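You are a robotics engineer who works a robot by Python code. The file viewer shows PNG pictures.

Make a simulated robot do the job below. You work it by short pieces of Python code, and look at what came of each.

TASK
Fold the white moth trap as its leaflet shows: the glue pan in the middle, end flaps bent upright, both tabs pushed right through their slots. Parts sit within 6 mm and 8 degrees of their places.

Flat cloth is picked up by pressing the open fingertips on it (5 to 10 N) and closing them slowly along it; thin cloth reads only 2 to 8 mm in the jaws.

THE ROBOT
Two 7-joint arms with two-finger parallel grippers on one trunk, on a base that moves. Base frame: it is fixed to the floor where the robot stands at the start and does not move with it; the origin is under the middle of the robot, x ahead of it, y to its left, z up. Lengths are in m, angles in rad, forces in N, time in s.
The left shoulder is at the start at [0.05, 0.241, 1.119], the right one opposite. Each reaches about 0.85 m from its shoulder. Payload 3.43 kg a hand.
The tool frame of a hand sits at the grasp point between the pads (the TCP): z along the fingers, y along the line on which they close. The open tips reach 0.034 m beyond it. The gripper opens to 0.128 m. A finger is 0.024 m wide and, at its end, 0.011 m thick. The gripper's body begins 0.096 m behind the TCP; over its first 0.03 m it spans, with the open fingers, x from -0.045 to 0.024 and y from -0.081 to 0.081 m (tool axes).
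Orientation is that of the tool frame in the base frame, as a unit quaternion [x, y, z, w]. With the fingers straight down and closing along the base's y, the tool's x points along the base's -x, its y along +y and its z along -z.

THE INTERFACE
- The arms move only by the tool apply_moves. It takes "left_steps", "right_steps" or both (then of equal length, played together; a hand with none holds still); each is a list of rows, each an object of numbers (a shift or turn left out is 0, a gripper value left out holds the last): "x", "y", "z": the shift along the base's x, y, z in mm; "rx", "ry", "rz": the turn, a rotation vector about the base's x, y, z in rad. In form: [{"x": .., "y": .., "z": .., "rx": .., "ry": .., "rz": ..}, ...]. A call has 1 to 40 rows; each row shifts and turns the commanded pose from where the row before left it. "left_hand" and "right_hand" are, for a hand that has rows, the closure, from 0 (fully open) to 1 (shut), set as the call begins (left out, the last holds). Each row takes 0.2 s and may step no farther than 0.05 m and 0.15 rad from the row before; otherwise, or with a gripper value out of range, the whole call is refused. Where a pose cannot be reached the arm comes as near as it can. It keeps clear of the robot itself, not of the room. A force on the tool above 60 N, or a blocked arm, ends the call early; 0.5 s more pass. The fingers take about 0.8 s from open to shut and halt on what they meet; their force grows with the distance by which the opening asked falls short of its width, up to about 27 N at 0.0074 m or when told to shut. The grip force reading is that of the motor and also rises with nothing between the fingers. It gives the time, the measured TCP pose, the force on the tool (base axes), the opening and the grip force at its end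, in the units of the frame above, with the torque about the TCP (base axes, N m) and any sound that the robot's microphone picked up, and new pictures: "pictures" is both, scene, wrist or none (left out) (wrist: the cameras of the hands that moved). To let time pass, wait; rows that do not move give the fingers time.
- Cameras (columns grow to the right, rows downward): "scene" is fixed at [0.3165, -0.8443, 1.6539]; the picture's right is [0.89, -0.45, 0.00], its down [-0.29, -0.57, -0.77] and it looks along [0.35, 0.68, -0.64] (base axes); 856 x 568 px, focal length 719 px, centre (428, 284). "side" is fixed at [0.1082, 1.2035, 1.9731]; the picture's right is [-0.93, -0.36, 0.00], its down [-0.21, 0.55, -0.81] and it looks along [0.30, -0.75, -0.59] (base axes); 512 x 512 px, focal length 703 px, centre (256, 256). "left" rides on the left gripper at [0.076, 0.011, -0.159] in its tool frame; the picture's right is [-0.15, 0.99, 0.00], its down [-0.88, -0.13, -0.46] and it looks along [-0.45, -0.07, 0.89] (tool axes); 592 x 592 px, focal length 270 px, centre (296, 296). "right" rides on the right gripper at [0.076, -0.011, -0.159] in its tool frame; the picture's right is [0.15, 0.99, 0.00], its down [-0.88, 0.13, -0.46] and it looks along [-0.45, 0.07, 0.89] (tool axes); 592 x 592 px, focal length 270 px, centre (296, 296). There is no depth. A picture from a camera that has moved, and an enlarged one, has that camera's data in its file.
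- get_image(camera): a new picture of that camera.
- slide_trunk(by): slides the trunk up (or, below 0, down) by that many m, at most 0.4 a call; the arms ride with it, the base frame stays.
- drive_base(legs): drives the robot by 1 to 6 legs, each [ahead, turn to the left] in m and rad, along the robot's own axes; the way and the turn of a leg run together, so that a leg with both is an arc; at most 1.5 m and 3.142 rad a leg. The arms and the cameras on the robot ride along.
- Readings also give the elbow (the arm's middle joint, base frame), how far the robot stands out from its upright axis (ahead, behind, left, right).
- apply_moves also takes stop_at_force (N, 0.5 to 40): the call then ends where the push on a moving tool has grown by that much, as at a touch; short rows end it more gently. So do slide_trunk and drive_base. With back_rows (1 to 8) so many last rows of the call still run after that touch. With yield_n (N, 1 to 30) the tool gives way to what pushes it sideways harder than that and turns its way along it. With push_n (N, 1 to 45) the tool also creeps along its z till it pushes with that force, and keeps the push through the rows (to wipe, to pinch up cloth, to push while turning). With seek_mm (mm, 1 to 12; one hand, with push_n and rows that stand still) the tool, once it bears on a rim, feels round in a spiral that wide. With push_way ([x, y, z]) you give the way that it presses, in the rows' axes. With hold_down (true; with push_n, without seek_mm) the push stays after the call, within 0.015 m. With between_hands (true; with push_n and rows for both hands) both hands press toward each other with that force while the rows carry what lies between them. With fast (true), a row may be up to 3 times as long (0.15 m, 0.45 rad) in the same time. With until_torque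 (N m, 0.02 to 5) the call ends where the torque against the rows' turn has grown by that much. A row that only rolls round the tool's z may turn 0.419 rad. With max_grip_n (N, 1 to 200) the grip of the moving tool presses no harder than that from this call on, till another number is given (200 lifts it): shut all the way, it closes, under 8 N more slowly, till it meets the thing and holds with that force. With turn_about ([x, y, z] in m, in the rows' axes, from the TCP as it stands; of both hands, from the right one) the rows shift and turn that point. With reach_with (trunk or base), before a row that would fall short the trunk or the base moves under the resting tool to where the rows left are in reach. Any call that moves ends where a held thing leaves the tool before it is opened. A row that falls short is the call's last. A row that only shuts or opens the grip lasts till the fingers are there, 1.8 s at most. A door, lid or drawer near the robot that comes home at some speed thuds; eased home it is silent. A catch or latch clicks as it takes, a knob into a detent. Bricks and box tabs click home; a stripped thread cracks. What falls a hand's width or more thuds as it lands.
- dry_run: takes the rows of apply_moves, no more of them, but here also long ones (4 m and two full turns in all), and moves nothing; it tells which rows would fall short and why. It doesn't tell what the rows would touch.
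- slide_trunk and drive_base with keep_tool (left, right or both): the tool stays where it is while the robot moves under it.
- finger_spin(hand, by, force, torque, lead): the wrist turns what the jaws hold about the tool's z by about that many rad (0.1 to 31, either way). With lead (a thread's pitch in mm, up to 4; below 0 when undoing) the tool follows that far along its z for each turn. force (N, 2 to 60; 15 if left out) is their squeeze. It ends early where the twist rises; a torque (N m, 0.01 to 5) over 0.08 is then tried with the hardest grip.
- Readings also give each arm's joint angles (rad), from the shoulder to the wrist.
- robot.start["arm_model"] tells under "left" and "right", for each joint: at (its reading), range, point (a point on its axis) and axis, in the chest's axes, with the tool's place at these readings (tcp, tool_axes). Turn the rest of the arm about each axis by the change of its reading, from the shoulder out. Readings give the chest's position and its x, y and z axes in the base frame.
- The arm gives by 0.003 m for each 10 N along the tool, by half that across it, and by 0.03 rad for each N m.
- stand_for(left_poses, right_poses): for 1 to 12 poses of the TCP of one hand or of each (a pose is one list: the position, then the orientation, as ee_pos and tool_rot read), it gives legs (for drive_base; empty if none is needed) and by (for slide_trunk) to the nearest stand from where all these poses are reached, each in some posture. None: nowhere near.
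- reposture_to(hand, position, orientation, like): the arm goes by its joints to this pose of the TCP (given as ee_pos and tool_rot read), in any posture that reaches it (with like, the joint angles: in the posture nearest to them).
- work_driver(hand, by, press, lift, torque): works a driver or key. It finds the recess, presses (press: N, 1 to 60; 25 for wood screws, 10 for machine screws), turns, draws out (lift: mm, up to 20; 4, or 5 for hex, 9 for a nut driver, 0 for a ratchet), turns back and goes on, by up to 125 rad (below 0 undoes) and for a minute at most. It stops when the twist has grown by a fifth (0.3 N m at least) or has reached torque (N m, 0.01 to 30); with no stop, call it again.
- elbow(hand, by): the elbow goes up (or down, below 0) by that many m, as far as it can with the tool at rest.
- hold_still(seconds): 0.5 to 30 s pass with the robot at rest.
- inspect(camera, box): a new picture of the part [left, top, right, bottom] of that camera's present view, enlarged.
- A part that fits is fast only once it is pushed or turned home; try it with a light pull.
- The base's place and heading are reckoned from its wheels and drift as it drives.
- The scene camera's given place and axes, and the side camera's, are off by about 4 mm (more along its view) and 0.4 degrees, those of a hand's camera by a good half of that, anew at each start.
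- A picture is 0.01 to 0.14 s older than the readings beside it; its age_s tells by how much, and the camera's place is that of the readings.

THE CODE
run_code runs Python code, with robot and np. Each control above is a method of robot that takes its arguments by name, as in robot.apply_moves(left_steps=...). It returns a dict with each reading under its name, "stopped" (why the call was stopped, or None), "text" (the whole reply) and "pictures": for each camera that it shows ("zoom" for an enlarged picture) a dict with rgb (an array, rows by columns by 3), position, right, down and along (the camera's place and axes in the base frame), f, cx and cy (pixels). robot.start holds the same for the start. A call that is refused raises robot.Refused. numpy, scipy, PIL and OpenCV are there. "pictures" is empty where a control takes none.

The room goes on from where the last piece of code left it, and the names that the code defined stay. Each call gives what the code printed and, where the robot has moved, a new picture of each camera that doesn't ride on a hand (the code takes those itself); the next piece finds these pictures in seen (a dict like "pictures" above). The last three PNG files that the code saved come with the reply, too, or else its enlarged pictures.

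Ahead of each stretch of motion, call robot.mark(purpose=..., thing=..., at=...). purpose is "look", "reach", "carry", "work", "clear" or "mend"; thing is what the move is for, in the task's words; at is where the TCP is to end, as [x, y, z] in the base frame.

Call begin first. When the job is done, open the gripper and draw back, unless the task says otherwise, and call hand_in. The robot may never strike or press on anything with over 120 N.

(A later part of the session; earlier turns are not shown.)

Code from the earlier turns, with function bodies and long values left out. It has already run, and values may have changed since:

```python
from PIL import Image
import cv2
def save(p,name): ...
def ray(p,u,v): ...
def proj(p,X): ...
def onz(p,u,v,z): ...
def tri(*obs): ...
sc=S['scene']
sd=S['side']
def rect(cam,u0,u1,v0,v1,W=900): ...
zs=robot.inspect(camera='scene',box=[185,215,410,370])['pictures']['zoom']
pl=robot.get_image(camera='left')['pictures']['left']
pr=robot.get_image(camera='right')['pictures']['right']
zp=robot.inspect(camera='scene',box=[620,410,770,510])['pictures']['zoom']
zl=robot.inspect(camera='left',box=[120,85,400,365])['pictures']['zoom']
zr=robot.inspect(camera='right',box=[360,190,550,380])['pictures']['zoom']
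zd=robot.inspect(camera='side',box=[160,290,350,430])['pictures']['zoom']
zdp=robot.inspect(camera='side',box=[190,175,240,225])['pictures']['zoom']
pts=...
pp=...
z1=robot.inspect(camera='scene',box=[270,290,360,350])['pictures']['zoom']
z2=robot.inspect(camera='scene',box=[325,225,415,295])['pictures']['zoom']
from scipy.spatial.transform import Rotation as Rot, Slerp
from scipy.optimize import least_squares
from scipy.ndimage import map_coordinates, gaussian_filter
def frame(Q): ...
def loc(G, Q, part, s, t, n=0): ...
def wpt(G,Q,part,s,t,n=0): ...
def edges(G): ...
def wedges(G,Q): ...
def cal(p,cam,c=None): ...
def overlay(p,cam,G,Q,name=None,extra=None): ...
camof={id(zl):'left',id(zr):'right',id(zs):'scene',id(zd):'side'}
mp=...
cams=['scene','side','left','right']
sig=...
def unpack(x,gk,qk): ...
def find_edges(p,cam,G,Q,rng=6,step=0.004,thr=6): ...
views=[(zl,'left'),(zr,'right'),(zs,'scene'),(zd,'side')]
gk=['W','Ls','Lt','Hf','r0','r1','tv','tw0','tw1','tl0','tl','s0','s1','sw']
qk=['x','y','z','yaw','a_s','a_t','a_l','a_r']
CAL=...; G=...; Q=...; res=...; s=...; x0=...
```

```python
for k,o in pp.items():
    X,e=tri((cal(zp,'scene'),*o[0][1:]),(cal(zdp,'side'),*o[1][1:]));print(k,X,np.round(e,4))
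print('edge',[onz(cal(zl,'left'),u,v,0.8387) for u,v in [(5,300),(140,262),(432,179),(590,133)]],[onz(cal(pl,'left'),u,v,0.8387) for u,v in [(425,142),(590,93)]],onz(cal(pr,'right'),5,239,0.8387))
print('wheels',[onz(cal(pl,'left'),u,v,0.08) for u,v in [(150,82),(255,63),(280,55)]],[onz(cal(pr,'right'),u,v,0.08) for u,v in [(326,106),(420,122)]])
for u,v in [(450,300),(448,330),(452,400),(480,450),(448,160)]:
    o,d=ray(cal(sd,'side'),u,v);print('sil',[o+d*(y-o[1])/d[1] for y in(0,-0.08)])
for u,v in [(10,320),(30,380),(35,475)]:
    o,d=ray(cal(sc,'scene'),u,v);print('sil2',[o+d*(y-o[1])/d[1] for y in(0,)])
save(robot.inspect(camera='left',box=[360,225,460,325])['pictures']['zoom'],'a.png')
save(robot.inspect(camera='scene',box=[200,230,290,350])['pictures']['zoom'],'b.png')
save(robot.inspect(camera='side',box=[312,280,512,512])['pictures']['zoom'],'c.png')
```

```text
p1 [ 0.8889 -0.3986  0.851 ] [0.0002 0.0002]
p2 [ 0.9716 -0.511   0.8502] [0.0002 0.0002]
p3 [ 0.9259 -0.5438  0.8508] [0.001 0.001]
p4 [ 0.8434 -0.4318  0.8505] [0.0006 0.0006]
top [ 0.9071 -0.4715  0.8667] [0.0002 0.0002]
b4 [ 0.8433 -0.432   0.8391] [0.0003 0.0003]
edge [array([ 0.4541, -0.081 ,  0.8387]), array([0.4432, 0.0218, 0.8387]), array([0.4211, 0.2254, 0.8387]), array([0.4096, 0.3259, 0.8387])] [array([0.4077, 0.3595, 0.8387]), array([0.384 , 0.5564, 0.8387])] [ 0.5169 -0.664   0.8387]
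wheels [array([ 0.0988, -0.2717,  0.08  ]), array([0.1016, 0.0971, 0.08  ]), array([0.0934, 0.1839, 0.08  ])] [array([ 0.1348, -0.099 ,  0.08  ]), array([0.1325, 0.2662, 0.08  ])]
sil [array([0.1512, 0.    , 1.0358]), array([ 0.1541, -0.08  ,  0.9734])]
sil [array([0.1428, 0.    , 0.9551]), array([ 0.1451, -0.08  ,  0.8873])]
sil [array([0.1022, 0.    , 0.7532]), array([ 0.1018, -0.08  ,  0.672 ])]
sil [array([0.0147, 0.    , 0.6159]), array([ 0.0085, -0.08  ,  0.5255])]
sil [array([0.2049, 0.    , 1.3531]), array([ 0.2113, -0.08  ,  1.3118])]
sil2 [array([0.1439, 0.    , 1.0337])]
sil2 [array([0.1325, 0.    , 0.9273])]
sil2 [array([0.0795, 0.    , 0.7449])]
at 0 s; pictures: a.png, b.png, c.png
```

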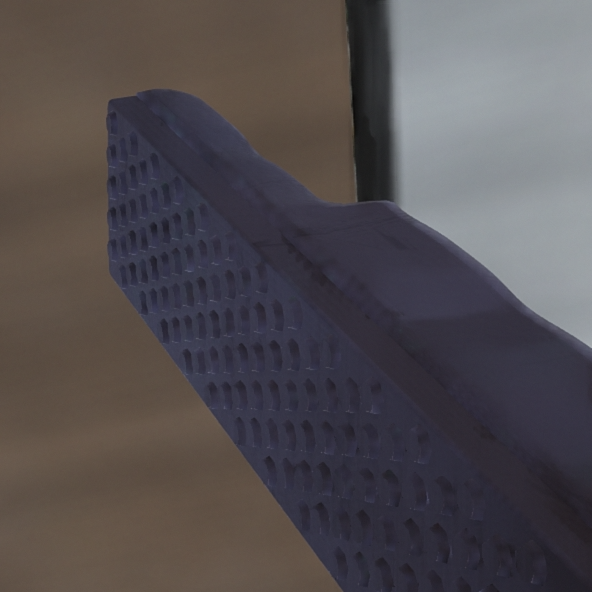

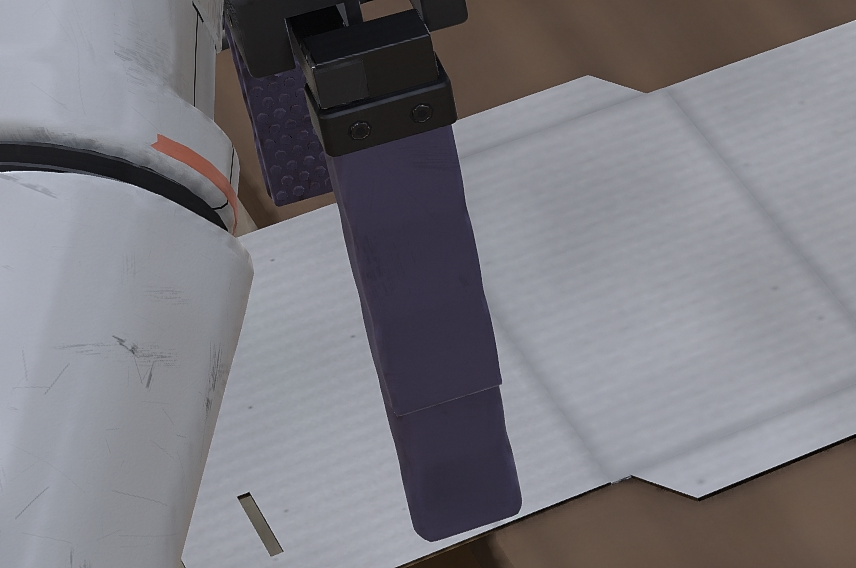

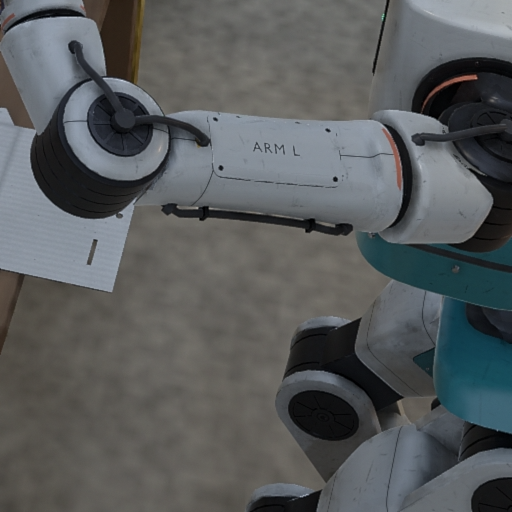

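```python
ST=dict(robot.start)
R0=Rot.from_quat([0,1,0,0])
def ori(yaw,pitch=0,roll=0):
    # pitch>0: fingers point ahead (wrist back); roll>0: fingers point to the left
    return Rot.from_euler('z',yaw,degrees=True)*Rot.from_euler('x',roll,degrees=True)*Rot.from_euler('y',-pitch,degrees=True)*R0
def pose(h): return np.array(ST[h+'_ee_pos']),Rot.from_quat(ST[h+'_tool_rot'])
def row(a,b):
    d=(np.array(b[0])-a[0])*1000;r=(b[1]*a[1].inv()).as_rotvec()
    return dict(x=float(d[0]),y=float(d[1]),z=float(d[2]),rx=float(r[0]),ry=float(r[1]),rz=float(r[2]))
def rows(P): return [row(a,b) for a,b in zip(P[:-1],P[1:])]
def at(X,R,t): return (np.array(X)-R.apply(t),R)   # tool point t placed at X
def emu(P,st):
    x,y,h=ST['robot x, y, heading'];Rz=Rot.from_euler('z',h-st[2])
    return [(Rz.apply(p-np.array([st[0],st[1],0]))+[x,y,0],Rz*R) for p,R in P]
def dry(L=None,R=None,st=None):
    kw={}
    for h,P in(('left',L),('right',R)):
        if P: kw[h+'_steps']=rows([pose(h)]+(emu(P,st) if st else P))
    r=robot.dry_run(**kw);print(r['text']);return r
ZT=0.8387
PAN=np.array([0.9074,-0.4713,ZT]);C=np.array([Q['x'],Q['y'],Q['z']]);YB=np.degrees(Q['yaw'])
up=lambda P,d:(P[0]+[0,0,d],P[1])
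Lw=(np.array([0.50,0.42,1.0]),ori(YB))
for st,tilt in[((0.16,0.02,0.25),30),((0.16,0.02,0.25),25),((0.14,0.014,0.2),35)]:
    pk=at(PAN+[0,0,0.002],ori(-53.6,tilt),[0.012,0,0.034]);plc=at(C+[0,0,0.002],ori(YB-90,tilt),[0.012,0,0.034])
    print(st,tilt);r=dry(L=[Lw]*5,R=[up(pk,0.08),pk,up(pk,0.05),up(plc,0.05),plc],st=st)
print(r.keys())
pk=at(PAN+[0,0,0.002],ori(-53.6,0),[0.0,0,0.034]);plc=at(C+[0,0,0.002],ori(YB-90,0),[0.0,0,0.034])
f=lambda P:[float(v) for v in np.r_[P[0],P[1].as_quat()]]
print(robot.stand_for(right_poses=[f(pk),f(plc)]))
```

```text
(0.16, 0.02, 0.25) 30
every row is in reach
(0.16, 0.02, 0.25) 25
right hand would fall short: row 1 (row 1: the arm is stretched; short by 0.004 m and 0.0 rad; another posture of the arm reaches the last pose; with reach_with the robot looks for a place from which the rows are in reach)
(0.14, 0.014, 0.2) 35
right hand would fall short: row 4, 5 (row 4: the arm would meet the robot's body; short by 0.035 m and 0.035 rad; no clear posture reaches the last pose from here; it does with the tool turned by [0.262, -0.017, 0.0] rad about the base axes; with reach_with the robot looks for a place from which the rows are in reach)
dict_keys(['stopped', 'text', 'right hand would fall short', 'pictures'])
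{'stopped': None, 'text': 'legs: [[0.0, -0.785], [0.3182, 0.0], [0.0, 1.833]]\nby: 0.0', 'legs': [[0.0, -0.785], [0.3182, 0.0], [0.0, 1.833]], 'by': 0.0, 'pictures': {}}
at 0 s; pictures: scene, side
```

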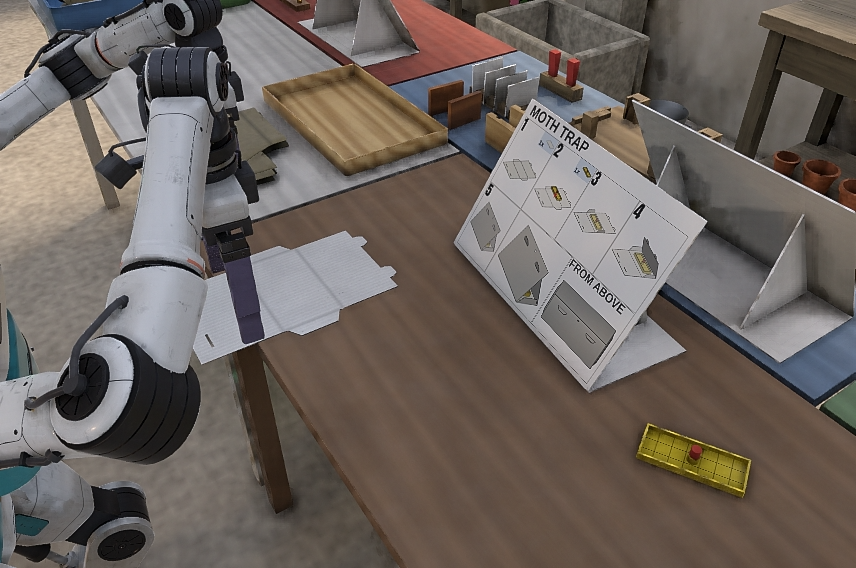

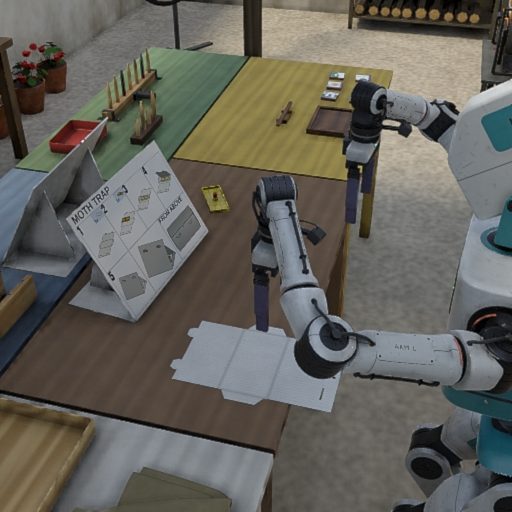

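```python
def B2W(u,v,w):
    R,p=frame(Q);return R@np.array([u,v,w])+p
def emu(P,st):
    x,y,h=ST['robot x, y, heading'];Rz=Rot.from_euler('z',h-st[2]);dz=st[3] if len(st)>3 else 0
    return [(Rz.apply(p-np.array([st[0],st[1],dz]))+[x,y,0],Rz*R) for p,R in P]
def slotpose(a,side=1,s=0.128,v=0.109,skew=0):
    a=np.radians(a);Rb,_=frame(Q)
    rad=np.array([-np.cos(a),0,np.sin(a)]);z=np.array([0,-side,0.]);k=np.radians(skew)
    z2=z*np.cos(k)-rad*np.sin(k);x2=rad*np.cos(k)+z*np.sin(k)
    M=np.array([x2,np.cross(z2,x2),z2]).T
    return (B2W(*(np.array([-0.055,side*v,-0.001])+rad*s)),Rot.from_matrix(Rb@M))
def tabpose(a,s=0.108):
    a=np.radians(a);return at(B2W(0.055+s*np.cos(a),0,s*np.sin(a)),ori(YB-90,0,-4),[0,0.016,0.034])
for st in[(0.16,0.02,0.25,0),(0.16,0.02,0.25,0.1),(0.11,0.01,0.172,0)]:
  for pit in (25,40):
    Lf=at(B2W(0,0.125,0),ori(YB,0,-4),[0,0.017,0.034]);Rf=at(B2W(0,-0.125,0),ori(YB,0,4),[0,-0.017,0.034])
    Lh=at(B2W(-0.03,0.085,0),ori(YB,pit,0),[0.012,-0.022,0.034])
    print(st,pit);dry(L=[Lf,Lh,Lh,Lh,Lh,Lh],R=[Rf,Rf,tabpose(0),tabpose(45),tabpose(90),tabpose(140)],st=st)
  s0=slotpose(0);pre=slotpose(0,v=0.16)
  dry(L=[Lf,up(Lf,0.06),up(pre,0.08),pre,s0,slotpose(30),slotpose(60),slotpose(90),slotpose(120)],st=st)
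```

```text
(0.16, 0.02, 0.25, 0) 25
every row is in reach
(0.16, 0.02, 0.25, 0) 40
left hand would fall short: row 2, 3, 4, 5, 6 (row 2: joint 4 at its end (1 is at the shoulder); short by 0.01 m and 0.14 rad; the last pose is in reach with the trunk moved by 0.1 m; with reach_with the robot looks for a place from which the rows are in reach)
left hand would fall short: row 3, 4, 5, 6, 7, 8, 9 (row 3: joint 5 at its end (1 is at the shoulder); short by 0.025 m and 0.192 rad; another posture of the arm reaches the last pose; with reach_with the robot looks for a place from which the rows are in reach)
(0.16, 0.02, 0.25, 0.1) 25
every row is in reach
(0.16, 0.02, 0.25, 0.1) 40
every row is in reach
every row is in reach
(0.11, 0.01, 0.172, 0) 25
right hand would fall short: row 3, 4 (row 3: the arm would meet the robot's body; short by 0.014 m and 0.105 rad; another posture of the arm reaches the last pose; with reach_with the robot looks for a place from which the rows are in reach)
(0.11, 0.01, 0.172, 0) 40
right hand would fall short: row 3, 4 (row 3: the arm would meet the robot's body; short by 0.014 m and 0.122 rad; another posture of the arm reaches the last pose; with reach_with the robot looks for a place from which the rows are in reach)
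left hand would fall short: row 3, 4, 5, 6, 7, 8, 9 (row 3: joint 5 at its end (1 is at the shoulder); short by 0.032 m and 0.244 rad; another posture of the arm reaches the last pose; with reach_with the robot looks for a place from which the rows are in reach)
at 0 s; pictures: scene, side
```

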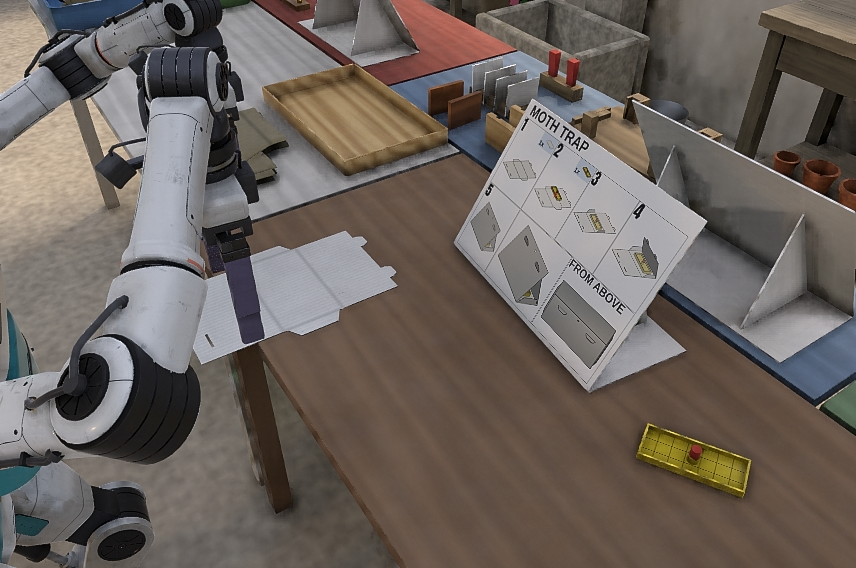

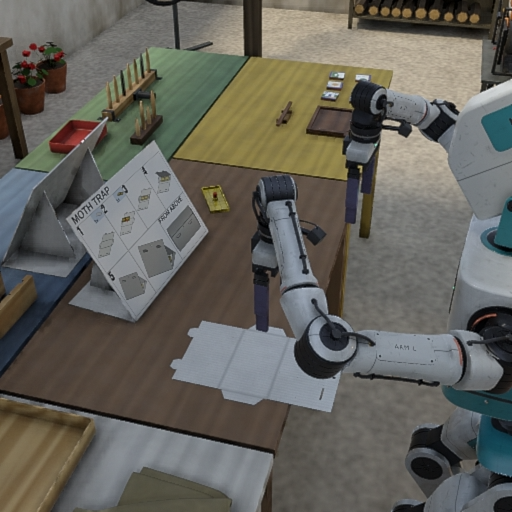

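```python
for st,tilt in[((0.16,0.02,0.25,0.1),30),((0.168,0.022,0.26,0.1),30),((0.175,0.022,0.27,0.09),30),((0.175,0.022,0.27,0.09),27)]:
    pk=at(PAN+[0,0,0.002],ori(-53.6,tilt),[0.008,0,0.034]);plc=at(C+[0,0,0.002],ori(YB-90,tilt),[0.008,0,0.034])
    print(st,tilt);r=dry(L=[Lw]*5,R=[up(pk,0.08),pk,up(pk,0.05),up(plc,0.05),plc],st=st)
save(robot.inspect(camera='scene',box=[0,280,300,568])['pictures']['zoom'],'a.png')
print('leg',onz(cal(sc,'scene'),282,511,0),onz(cal(sd,'side'),364,236,0))
```

```text
(0.16, 0.02, 0.25, 0.1) 30
every row is in reach
(0.168, 0.022, 0.26, 0.1) 30
every row is in reach
(0.175, 0.022, 0.27, 0.09) 30
every row is in reach
(0.175, 0.022, 0.27, 0.09) 27
every row is in reach
leg [0.4531 0.2813 0.    ] [ 0.6757 -1.675   0.    ]
at 0 s; pictures: scene, side, a.png
```

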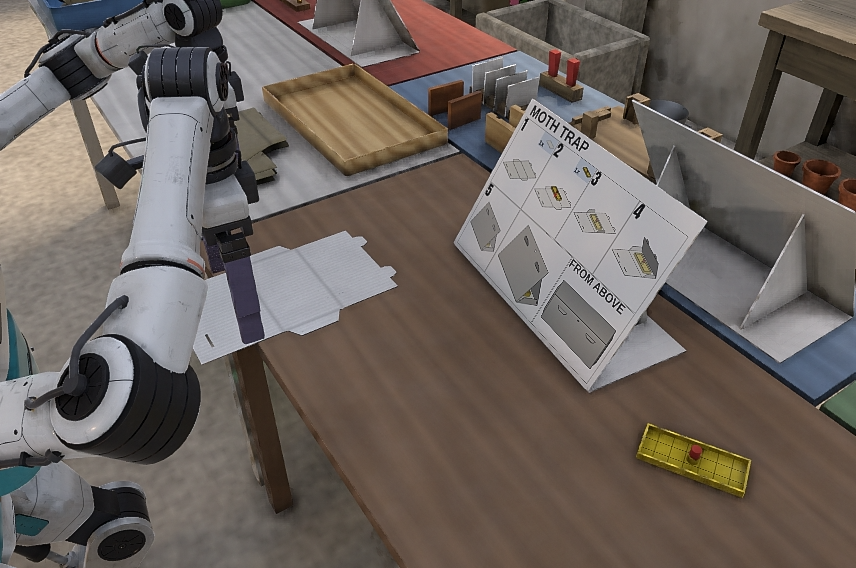

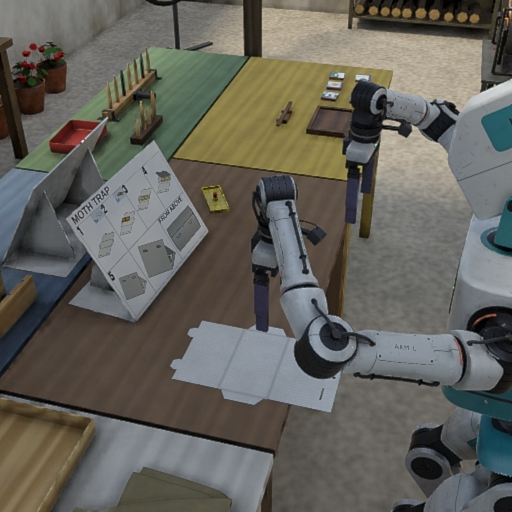

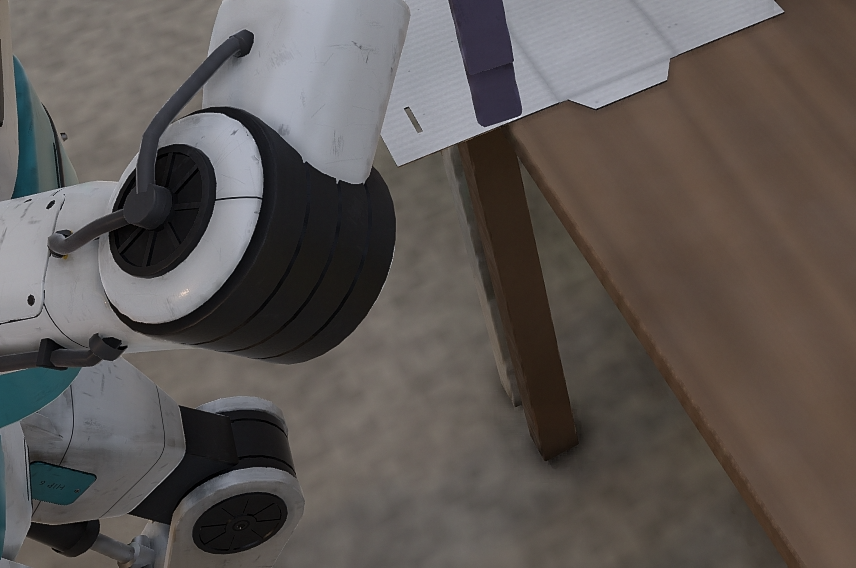

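```python
def upd(r,show=True):
    ST.update({k:v for k,v in r.items() if k!='pictures'})
    if show: print(r['text'])
    return r
TILT=29
pk=at(PAN+[0,0,0.002],ori(-53.6,TILT),[0.012,0,0.034])
robot.mark(purpose='reach',thing='glue pan',at=pk[0].tolist())
upd(robot.slide_trunk(by=0.09,keep_tool='both'),False)
r=upd(robot.drive_base(legs=[[0.165,0.252]]))
pl=robot.get_image(camera='left')['pictures']['left']; pr=robot.get_image(camera='right')['pictures']['right']
Image.fromarray(np.hstack([overlay(pl,'left',G,Q),overlay(pr,'right',G,Q)])).save('a.png')
```

```text
time_s: 3.7
left_ee_pos: [0.585, 0.3058, 1.0852]
left_tool_rot: [-0.121, 0.993, 0.0, 0.0]
left_wrist_force: [-0.1, 0.1, -0.2]
left_ft_torque: [0.02, 0.03, 0.01]
left_grip_width: 0.128
left_grasp_force: 0.0
left_joint angles: [1.658, 0.637, -1.335, 1.635, 1.662, -1.854, 1.019]
left_elbow: [0.3646, 0.4925, 1.2382]
right_ee_pos: [0.597, -0.0569, 1.1366]
right_tool_rot: [-0.12, 0.993, 0.0, 0.0]
right_wrist_force: [-0.1, -0.5, 0.0]
right_ft_torque: [-0.02, 0.02, -0.01]
right_grip_width: 0.1278
right_grasp_force: 0.0
right_joint angles: [1.88, 0.75, -1.414, 1.873, -1.234, 1.847, -1.953]
right_elbow: [0.542, -0.3388, 1.2859]
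trunk travel left (down, up): [-0.38, 0.021]
robot x, y, heading: [0.1621, 0.0228, 0.243]
stands out: [0.524, 0.28, 0.478, 0.501]
chest position: [0.1651, 0.0204, 1.209]
chest axes: [[0.9708, 0.2397, -0.0006], [-0.2397, 0.9708, -0.0004], [0.0005, 0.0005, 1.0]]
at 4 s; pictures: scene, side, a.png
```

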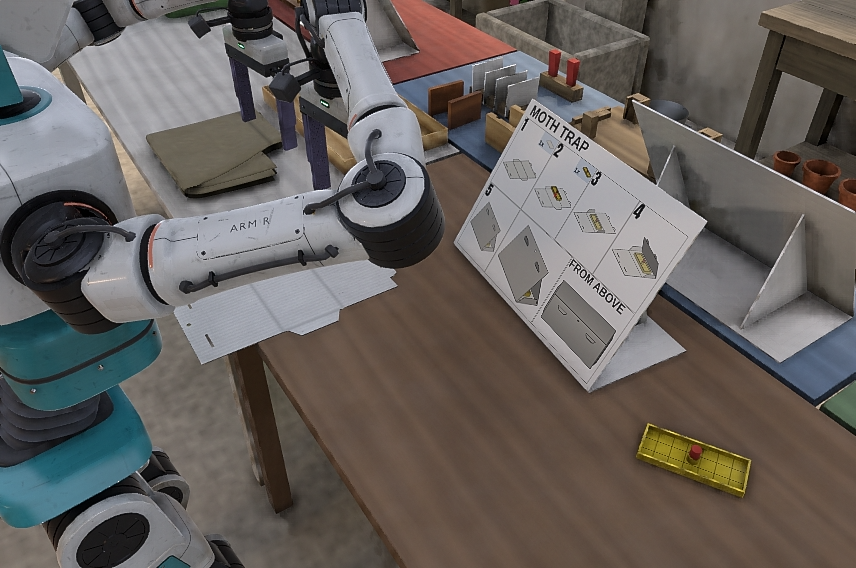

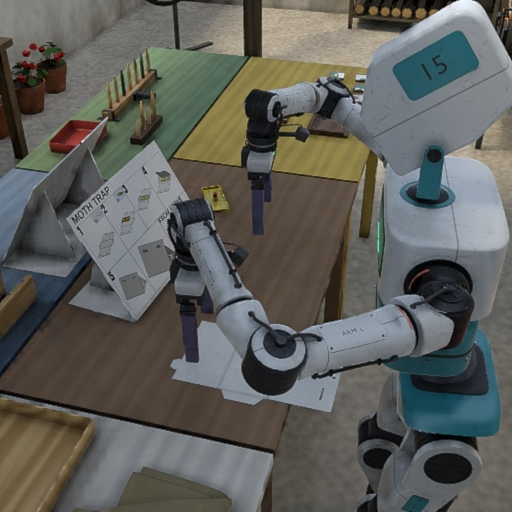

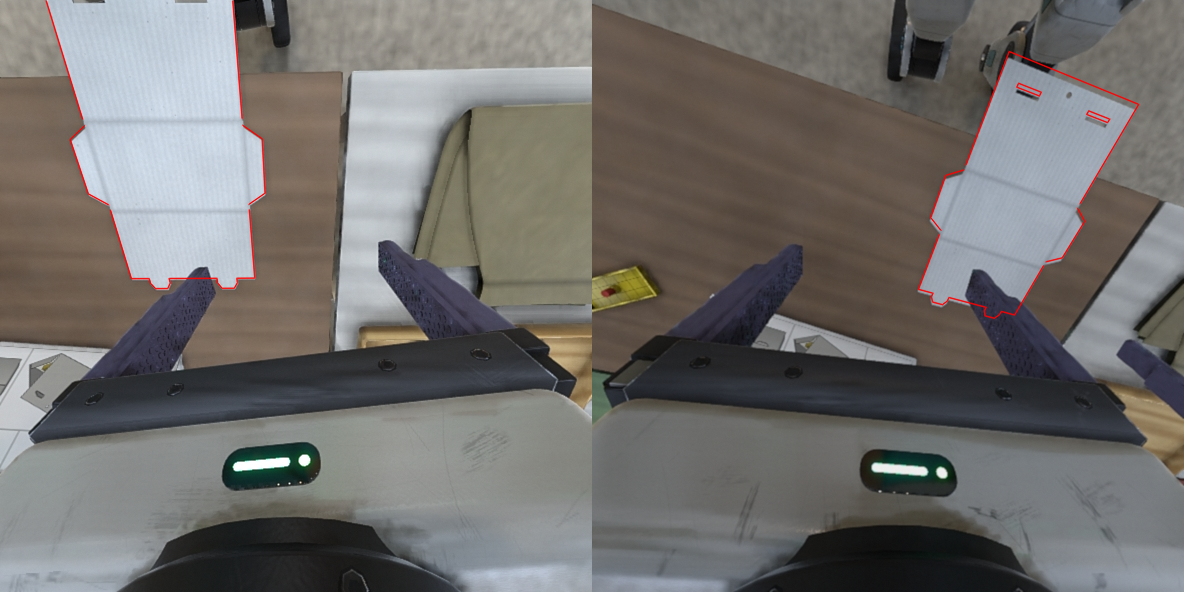

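```python
def zoom_on(cam,X,m=8):
    p=robot.get_image(camera=cam)['pictures'][cam];px=proj(cal(p,cam),np.array(X).reshape(-1,3));H,W=p['rgb'].shape[:2]
    box=[max(0,int(px[:,0].min())-m),max(0,int(px[:,1].min())-m),min(W,int(px[:,0].max())+m),min(H,int(px[:,1].max())+m)]
    return robot.inspect(camera=cam,box=box)['pictures']['zoom']
zl2=zoom_on('left',wedges(G,Q));zr2=zoom_on('right',wedges(G,Q))
print(pl['position'],zl2['position'],pr['position'],zr2['position'],pl['along'],zl2['along'],pr['along'],zr2['along'])
Image.fromarray(np.hstack([overlay(zl2,'left',G,Q),overlay(zr2,'right',G,Q)])).save('a.png')
r=robot.get_image(camera='right');print(r.keys(),r['text'])
```

```text
[0.5067 0.297  1.2441] [0.5067 0.297  1.2441] [ 0.5276 -0.0867  1.2955] [ 0.5276 -0.0867  1.2955] [ 0.4528  0.0432 -0.8906] [ 0.4528  0.0432 -0.8906] [ 0.4223  0.1716 -0.8901] [ 0.4223  0.1716 -0.8901]
dict_keys(['stopped', 'text', 'taken', 'pictures']) taken
at 4 s; pictures: a.png
```

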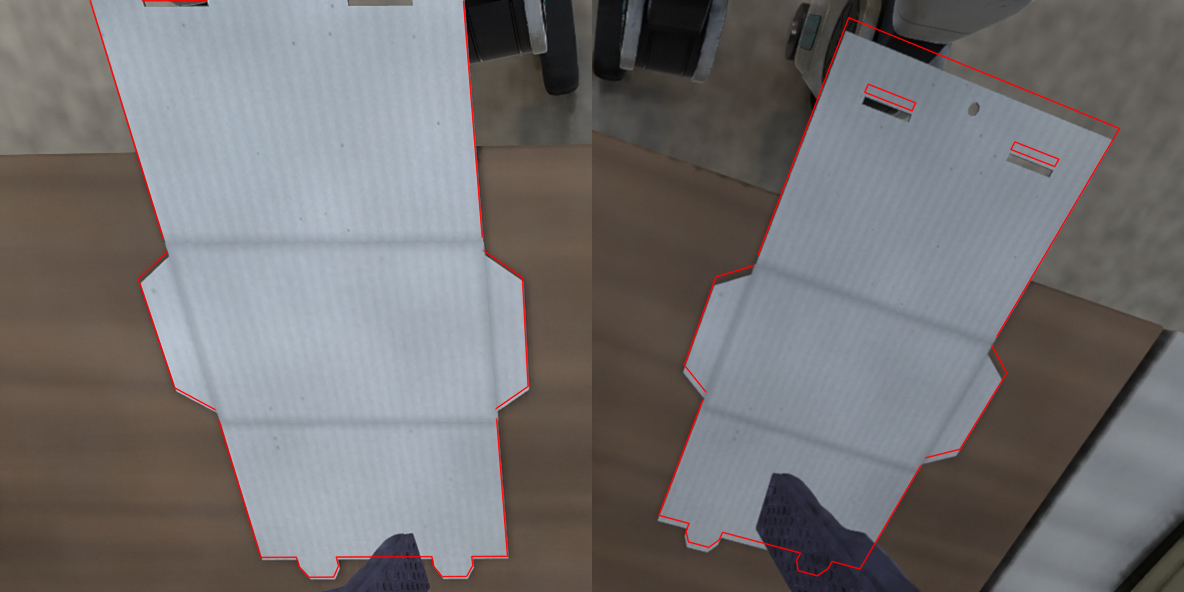

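```python
def fitQ(views,Q0,qk,rngs=(10,5,3),prior=None,step=0.003):
    q=dict(Q0)
    for rng in rngs:
        obs=[find_edges(p,c,G,q,rng=rng,step=step) for p,c in views]
        def res(x):
            qq=dict(q);qq.update(zip(qk,x));E=wedges(G,qq);r=[]
            for (p,cam),o in zip(views,obs):
                if len(o)==0: continue
                i=o[:,0].astype(int);X=E[i,0]+(E[i,1]-E[i,0])*o[:,1:2]
                r.append(((proj(cal(p,cam),X)-o[:,2:4])*o[:,4:6]).sum(1)/0.5)
            return np.concatenate(r)
        s=least_squares(res,[q[k] for k in qk],x_scale=0.001,loss='soft_l1');q.update(zip(qk,s.x))
    return q,obs,np.median(np.abs(s.fun))*0.5
obs0=[find_edges(p,c,G,Q,rng=3,step=0.003) for p,c in views]
ALL=[(p,c,o,0) for (p,c),o in zip(views,obs0)]
for p,c in[(zl2,'left'),(zr2,'right')]:
    q,o,e=fitQ([(p,c)],dict(Q,x=Q['x']+0.003),['x','y','z','yaw','rx','ry']);print({k:round(v,4) for k,v in q.items()},e)
    ALL.append((p,c,o[0],1))
qk=['x','y','z','yaw']
def drift(X,d): return (X-C)@Rot.from_euler('z',d[2]).as_matrix().T+C+[d[0],d[1],0]
def resA(x):
    g,q,c=unpack(x,gk,qk);E=wedges(g,q);r=[];d=x[-3:]
    for p,cam,o,new in ALL:
        i=o[:,0].astype(int);X=E[i,0]+(E[i,1]-E[i,0])*o[:,1:2]
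        if new:X=drift(X,d)
        r.append(((proj(cal(p,cam,c[cam]),X)-o[:,2:4])*o[:,4:6]).sum(1)/1.0)
    for k in cams:r.append(c[k]/sig[k])
    r.append([(g['W']-0.2002)/0.0002])
    return np.concatenate(r)
Q.update(a_s=0,a_t=0,a_l=0,a_r=0)
x0=np.r_[[G[k] for k in gk],[Q[k] for k in qk],np.concatenate([CAL[k] for k in cams]),0,0,0]
s=least_squares(resA,x0,x_scale=0.001,loss='soft_l1');g,q,c=unpack(s.x,gk,qk)
print({k:round(v*1000,1) for k,v in g.items()},{k:round(v,4) for k,v in q.items()},c,s.x[-3:],s.cost,len(s.fun))
print({k:(seen[k]['position'],seen[k]['along']) for k in seen})
```

```text
{'x': np.float64(0.5373), 'y': np.float64(0.1341), 'z': np.float64(0.8405), 'yaw': np.float64(0.0987), 'rx': np.float64(-0.0012), 'ry': np.float64(0.0003), 'a_s': np.float64(0.0006), 'a_t': np.float64(0.0018), 'a_l': np.float64(0.0034), 'a_r': np.float64(0.0037)} 0.014950909763356904
{'x': np.float64(0.5408), 'y': np.float64(0.1352), 'z': np.float64(0.8398), 'yaw': np.float64(0.0956), 'rx': np.float64(-0.001), 'ry': np.float64(-0.0028), 'a_s': np.float64(0.0006), 'a_t': np.float64(0.0018), 'a_l': np.float64(0.0034), 'a_r': np.float64(0.0037)} 0.004476782538688797
{'B': np.float64(110.0), 'W': np.float64(200.3), 'Ls': np.float64(137.7), 'Lt': np.float64(108.0), 'Hf': np.float64(24.0), 'r0': np.float64(48.2), 'r1': np.float64(33.1), 'tv': np.float64(55.0), 'tw0': np.float64(16.2), 'tw1': np.float64(10.0), 'tl0': np.float64(7.8), 'tl': np.float64(17.9), 's0': np.float64(107.4), 's1': np.float64(111.6), 'sw': np.float64(17.3)} {'x': np.float64(0.5352), 'y': np.float64(0.1309), 'z': np.float64(0.8424), 'yaw': np.float64(0.0964), 'rx': 0.0, 'ry': 0.0, 'a_s': 0, 'a_t': 0, 'a_l': 0, 'a_r': 0} {'scene': array([ 0.0013,  0.003 , -0.0031,  0.008 , -0.0034,  0.0016]), 'side': array([ 0.0004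, -0.0028,  0.0067,  0.0014, -0.0031,  0.0006]), 'left': array([ 0.0003, -0.0009, -0.0007, -0.009 , -0.001 , -0.0006]), 'right': array([-0.0008,  0.0015, -0.0042,  0.0044, -0.001 ,  0.0058])} [ 0.0052  0.0015 -0.0015] 370.85540876958595 2115
{'scene': (array([ 0.3165, -0.8443,  1.6539]), array([ 0.3472,  0.6822, -0.6435])), 'side': (array([0.1082, 1.2035, 1.9731]), array([ 0.2951, -0.7528, -0.5885]))}
at 4 s; pictures: none, as the robot has not moved
```

```python
from scipy.interpolate import CubicSpline,PchipInterpolator
def curve(P,n=None,dl=0.04,da=0.12):
    P=[(np.array(p,float),R) for p,R in P]
    d=np.array([max(np.linalg.norm(b[0]-a[0])/dl,(b[1]*a[1].inv()).magnitude()/da,1e-3) for a,b in zip(P[:-1],P[1:])])
    t=np.r_[0,np.cumsum(d)]
    if n is None:n=int(np.ceil(t[-1]))+2
    w=np.minimum(1,np.minimum(np.arange(n)+1,n-np.arange(n))/3.);s=np.clip(np.r_[0,np.cumsum(w)]/w.sum()*t[-1],0,t[-1])
    X=PchipInterpolator(t,[p for p,_ in P])(s);Rs=Slerp(t,Rot.concatenate([R for _,R in P]))(s)
    return [(X[i],Rs[i]) for i in range(n+1)]
def clo(w): return float(1-w/0.128)
def plan(L=None,R=None,n=None,**kw):
    H={h:[pose(h)]+P for h,P in(('left',L),('right',R)) if P}
    if n is None:n=max(len(curve(P,**kw))-1 for P in H.values())
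    return {h+'_steps':rows(curve(P,n,**kw)) for h,P in H.items()}
def brief(r):
    print('stopped:',r['stopped'],'t',r.get('time_s'))
    for h in('left','right'):
        if h+'_ee_pos' in r:print(h,r[h+'_ee_pos'],'F',r[h+'_wrist_force'],'T',r[h+'_ft_torque'],'w',r[h+'_grip_width'],r[h+'_grasp_force'])
    known=('ee_pos','tool_rot','wrist_force','ft_torque','grip_width','grasp_force','joint angles','elbow')
    for k,v in r.items():
        if k not in('stopped','text','time_s','pictures','trunk travel left (down, up)','robot x, y, heading','stands out','chest position','chest axes') and not k.endswith(known):print(' ',k,v)
def run(pl_,check=True,**kw):
    if check:
        t=robot.dry_run(**pl_)['text']
        if 'every row' not in t: raise Exception(t)
    r=upd(robot.apply_moves(**pl_,**kw),False);brief(r);return r
PAN=PAN+[0.004,0.001,0]
pk=at(PAN+[0,0,0.002],ori(-53.6,TILT),[0.012,0,0.034])
robot.mark(purpose='reach',thing='glue pan',at=pk[0].tolist())
r=run(plan(L=[(np.array([0.53,0.47,1.02]),ori(YB))],R=[(np.array([0.76,-0.36,1.02]),ori(-32,18)),up(pk,0.05)]),left_hand=clo(0.034),right_hand=clo(0.082),pictures='wrist')
pr=r['pictures']['right'];save(pr,'a.png')
zr3=zoom_on('right',[PAN+[a,b,0.01] for a in(-.07,.07) for b in(-.07,.07)]);save(zr3,'b.png')
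```

```text
stopped: None t 7.5
left [0.5298, 0.4655, 1.0209] F [0.3, 0.6, 0.1] T [0.02, 0.01, 0.02] w 0.034 0.0
right [0.9103, -0.4656, 0.9271] F [0.5, -0.1, -0.3] T [0.0, 0.0, 0.0] w 0.0819 0.1
  left joints allow a turn about the tool's z of [3.491, -2.443]
  right joints allow a turn about the tool's z of [5.061, -0.873]
at 7 s; pictures: scene, side, a.png, b.png
```

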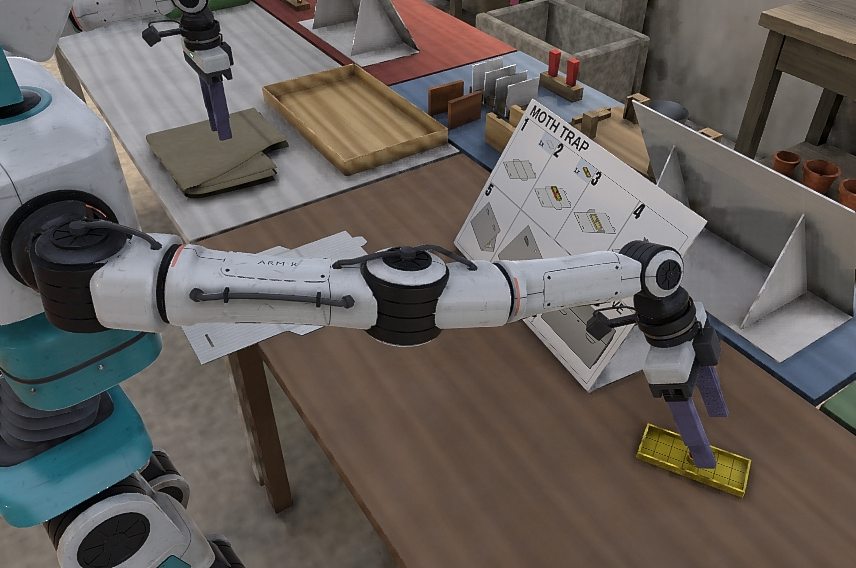

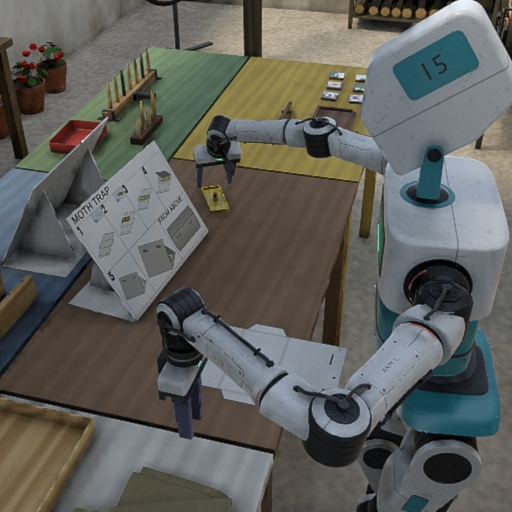

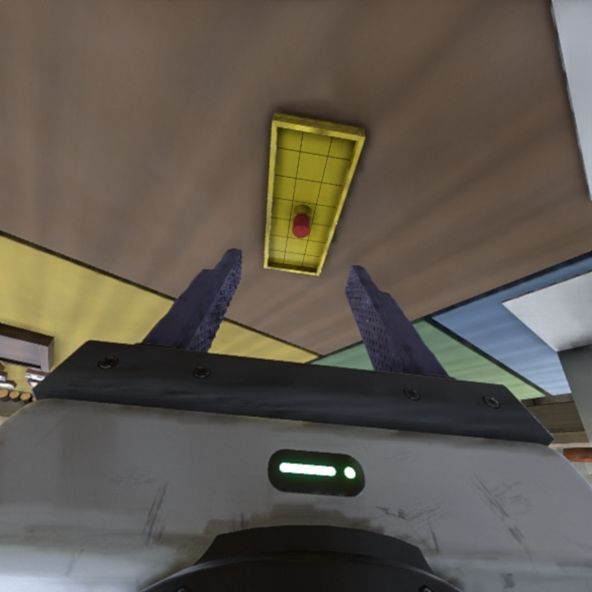

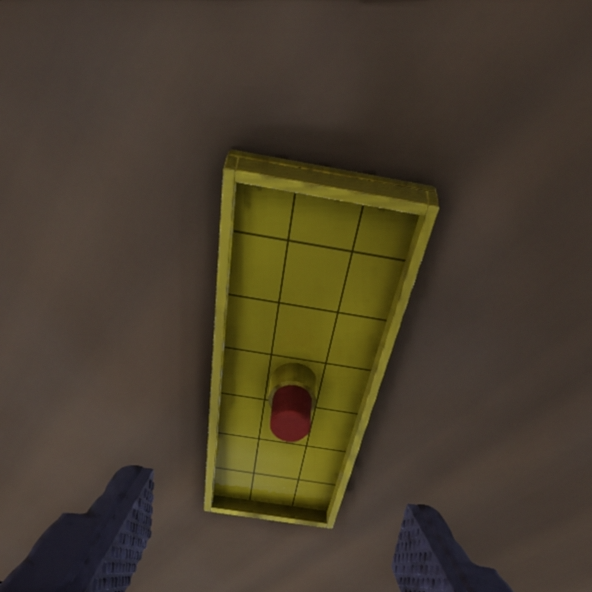

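```python
def panmodel(): return np.array([[-.07,-.028,.012],[-.07,.028,.012],[.07,.028,.012],[.07,-.028,.012],[0,0,0.028]])
def fitpan(obs,x0,free=(0,1,2,3)):
    x=np.array(x0,float)
    def res(y):
        xx=x.copy();xx[list(free)]=y
        M=Rot.from_euler('ZYX',xx[3:]).apply(panmodel())+xx[:3]
        return np.concatenate([(proj(cal(p,c),M[i])-uv) for p,c,d in obs for i,uv in d.items()])
    s=least_squares(res,x[list(free)],x_scale=0.001);x[list(free)]=s.x;return x,np.abs(s.fun).max()
o=[(zr3,'right',{0:(223.5,168),1:(439,207),2:(333,528),3:(204,511)})]
print(fitpan(o,[*PAN,np.radians(-53.6),0,0]),PAN,np.radians(-53.6))
print(fitpan(o,[*PAN,np.radians(-53.6),0,0],range(6)))
def fingers(h,P=None,w=None):
    p,R=P or pose(h);w=w or ST[h+'_grip_width'];E=[]
    for s in(-1,1):
        c=[[.012,s*w/2,-0.02],[.012,s*w/2,.034],[-.012,s*w/2,.034],[-.012,s*w/2,-0.02]]
        E+=[R.apply([a,b])+p for a,b in zip(c[:-1],c[1:])]+[R.apply([c[1],[.012,s*(w/2+.011),.034]])+p]
    return E
for h,nm in(('right','a.png'),('left','b.png')):
    z=zoom_on(h,fingers(h));overlay(z,h,G,Q,nm,fingers(h))
    p,R=pose(h);print(h,R.inv().apply(z['position']-p),R.inv().apply(z['along']))
print(pose('right')[0]-up(pk,0.05)[0],(pose('right')[1]*pk[1].inv()).as_rotvec())
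```

```text
(array([ 0.9117, -0.4692,  0.8407, -0.9368,  0.    ,  0.    ]), np.float64(2.4773760422673945)) [ 0.9114 -0.4703  0.8387] -0.9354964790689606
(array([ 0.9103, -0.4676,  0.8432, -0.9356,  0.028 ,  0.    ]), np.float64(1.917212242322023))
right [ 0.0746 -0.0129 -0.1584] [-0.4505  0.0655  0.8903]
left [ 0.0768  0.0135 -0.1607] [-0.4496 -0.0686  0.8906]
[ 0.0025 -0.0001  0.0008] [-0.0013  0.0049  0.0051]
at 7 s; pictures: a.png, b.png
```

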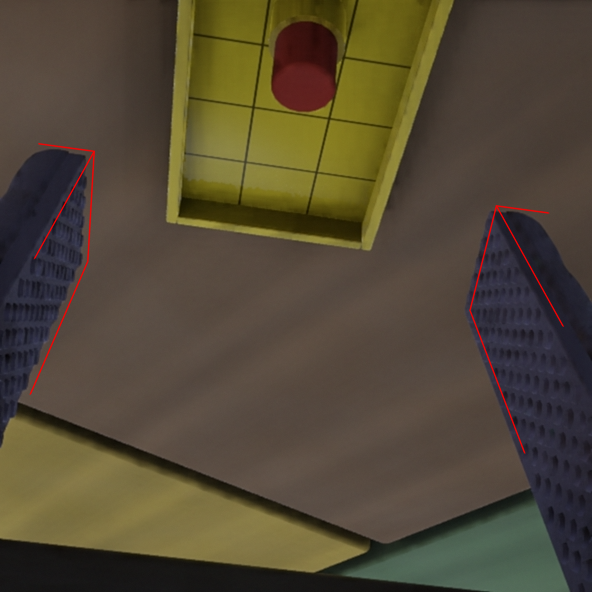

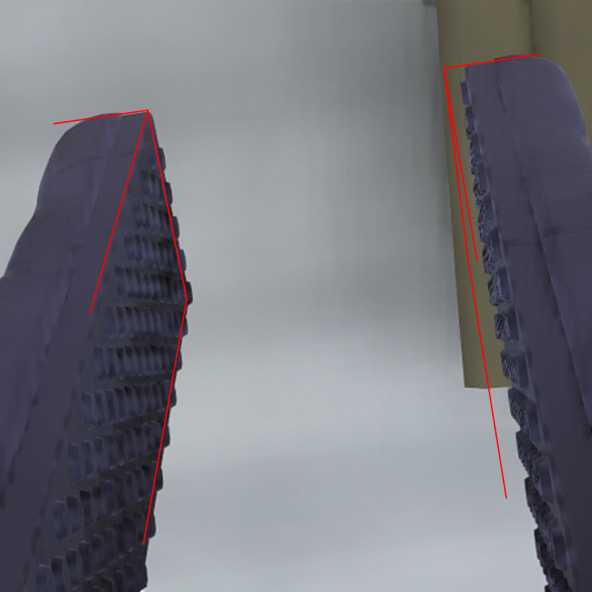

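```python
MNT={'right':np.array([0.076,-0.011,-0.159]),'left':np.array([0.076,0.011,-0.159])}
LOG=[]
def campose(h):
    p=robot.get_image(camera=h)['pictures'][h];P,R=pose(h)
    LOG.append((h,R.inv().apply(p['position']-P),R.inv().as_matrix()@np.array([p['right'],p['down'],p['along']]).T))
    return p['position']-R.apply(MNT[h])
print(campose('right'),pose('right')[0]);campose('left')
PAN=np.array([0.9117,-0.4695,0.840])
pk=at(PAN+[0,0,0.002],ori(-53.6,TILT),[0.012,0,0.034]);pk=(pk[0]-0.003*np.array([0.593,-0.805,0]),pk[1])
robot.mark(purpose='reach',thing='glue pan',at=pk[0].tolist())
pl_=plan(R=[pk],n=4);print(pk[0]-pose('right')[0])
r=run(pl_);print(campose('right'),pose('right')[0],pk[0])
r=run({'right_steps':[{'x':0}]},check=False,right_hand=1,max_grip_n=18)
print(campose('right'),pose('right')[0])
z=zoom_on('right',[PAN+[a,b,0.01] for a in(-.06,.06) for b in(-.07,.07)]);save(z,'b.png');zr4=z
save(robot.inspect(camera='scene',box=[620,410,770,510])['pictures']['zoom'],'a.png')
```

```text
[ 0.9097 -0.468   0.9273] [ 0.9103 -0.4656  0.9271]
[-0.0039  0.0033 -0.0495]
stopped: None t 8.6
left [0.5295, 0.4654, 1.0212] F [-0.4, 1.3, 0.3] T [-0.03, -0.01, 0.01] w 0.034 0.0
right [0.9013, -0.4626, 0.8767] F [0.7, -0.2, 2.0] T [-0.07, 0.06, -0.03] w 0.0819 0.0
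  right joints allow a turn about the tool's z of [5.061, -0.873]
[ 0.9025 -0.4631  0.8761] [ 0.9013 -0.4626  0.8767] [ 0.9064 -0.4623  0.8776]
stopped: None t 10.0
left [0.5296, 0.4655, 1.021] F [0.2, 0.5, -0.8] T [-0.02, -0.04, -0.02] w 0.034 0.2
right [0.9037, -0.4625, 0.8756] F [0.7, -0.8, 2.0] T [-0.01, 0.06, 0.02] w 0.0574 15.5
  left_mean force [-0.13, -0.2, 0.06]
  right_mean force [-0.45, -0.43, 2.06]
  right joints allow a turn about the tool's z of [5.061, -0.873]
[ 0.9023 -0.4637  0.8747] [ 0.9037 -0.4625  0.8756]
at 10 s; pictures: scene, side, b.png, a.png
```

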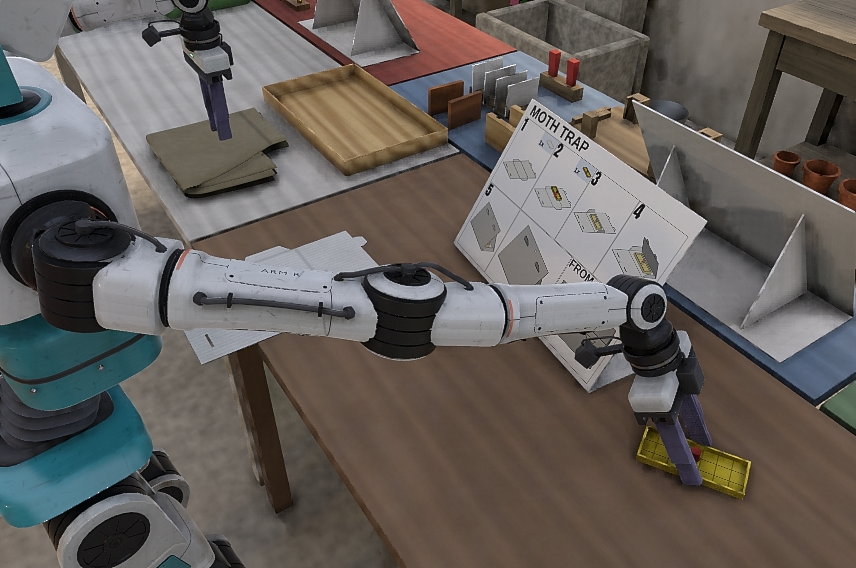

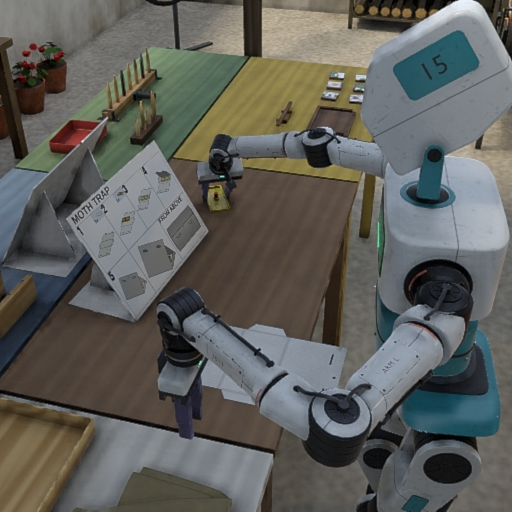

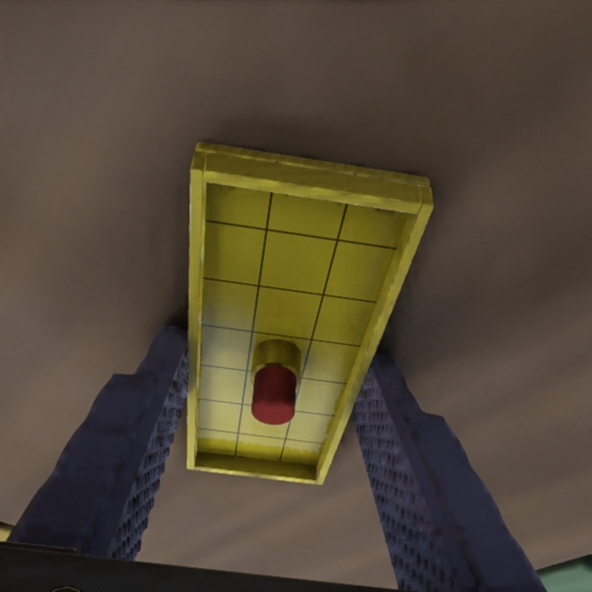

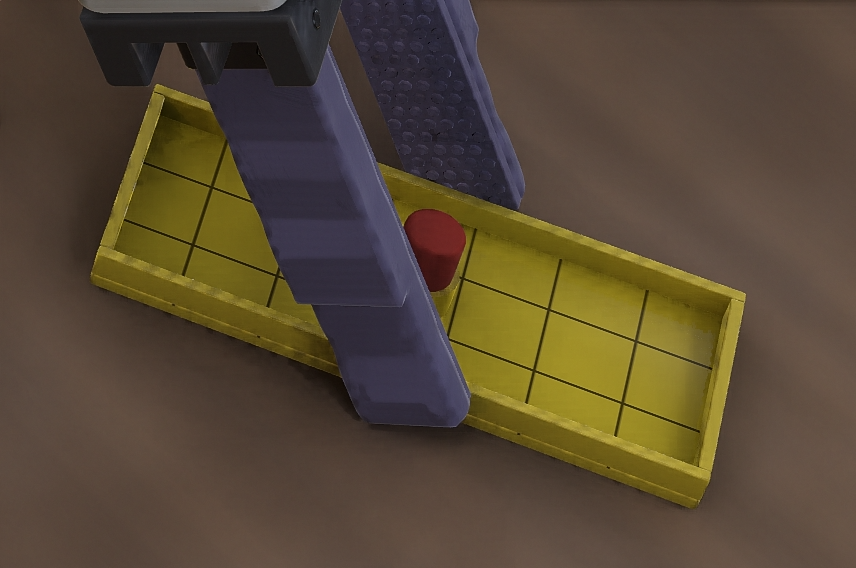

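```python
def meas(h):
    P,R=np.array(ST[h+'_ee_pos']),Rot.from_quat(ST[h+'_tool_rot'])
    p=robot.get_image(camera=h)['pictures'][h]
    LOG.append((h,R.inv().apply(p['position']-P),R.inv().as_matrix()@np.array([p['right'],p['down'],p['along']]).T))
    return (P+p['position']-R.apply(MNT[h]))/2,R
EST={h:meas(h) for h in('left','right')}
def pose(h): return EST[h]
def run(pl_,check=True,gain=0.35,**kw):
    if check:
        t=robot.dry_run(**pl_)['text']
        if 'every row' not in t: raise Exception(t)
    r=upd(robot.apply_moves(**pl_,**kw),False);brief(r)
    for k,rs in pl_.items():
        h=k[:-6];p,R=EST[h];m=meas(h)
        for w in rs:
            p=p+np.array([w.get(a,0) for a in'xyz'])/1000;R=Rot.from_rotvec([w.get(a,0) for a in('rx','ry','rz')])*R
        g=1 if(r['stopped'] or 'push_n' in kw) else gain
        e=m[0]-p;er=(m[1]*R.inv()).as_rotvec();print(' ',h,'meas-plan mm',np.round(e*1000,1),np.round(er,3))
        turned=any(abs(w.get(a,0))>0.004 for w in rs for a in('rx','ry','rz'))
        EST[h]=(p+g*e,Rot.from_rotvec((g if turned else gain)*er)*R)
    return r
xp,e=fitpan([(zr4,'right',{0:(190,167),1:(434,203),2:(323,484),3:(187,468)})],[*PAN,np.radians(-53.6),0,0]);print(xp,e)
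Q.update(x=0.539,y=0.1345,z=0.8418,yaw=0.097);YB=np.degrees(Q['yaw']);C=B2W(0,0,0)
Rz=Rot.from_euler('z',Q['yaw']-np.pi/2-xp[3]);p,R=pose('right')
plc=(C+Rz.apply(p-xp[:3]),Rz*R);print(plc[0])
robot.mark(purpose='carry',thing='glue pan',at=plc[0].tolist())
r=run(plan(R=[(p+[-0.008,0.002,0.04],R),(np.array([0.72,-0.30,0.97]),Rot.from_euler('z',-0.15)*R),(plc[0]+[0.01,-0.04,0.055],plc[1]),up(plc,0.02)]))
zr5=zoom_on('right',[B2W(a,b,0) for a in(-.11,.11) for b in(-.125,.125)]);overlay(zr5,'right',G,Q,'b.png')
zs5=zoom_on('scene',[B2W(a,b,0) for a in(-.07,.07) for b in(-.125,.125)]);save(zs5,'a.png')
```

```text
[ 0.9085 -0.4692  0.8394 -0.9341  0.      0.    ] 2.244443088558228
[0.5374 0.1425 0.8775]
stopped: stopped in row 11 (right hand): the held thing left the tool; the commanded pose is now the measured one t 12.7
left [0.5299, 0.4661, 1.022] F [-1.4, 0.1, 1.1] T [0.0, 0.01, 0.0] w 0.034 0.0
right [0.6746, -0.2195, 0.9697] F [-0.2, 0.2, 0.0] T [0.0, 0.06, 0.01] w 0.0337 0.0
  right joints allow a turn about the tool's z of [3.84, -2.269]
  heard thud
  stopped in row 11 (right hand) the held thing left the tool; the commanded pose is now the measured one
  right meas-plan mm [ 136.4 -362.2   71.7] [ 0.003 -0.01   0.305]
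at 13 s; pictures: scene, side, b.png, a.png
```

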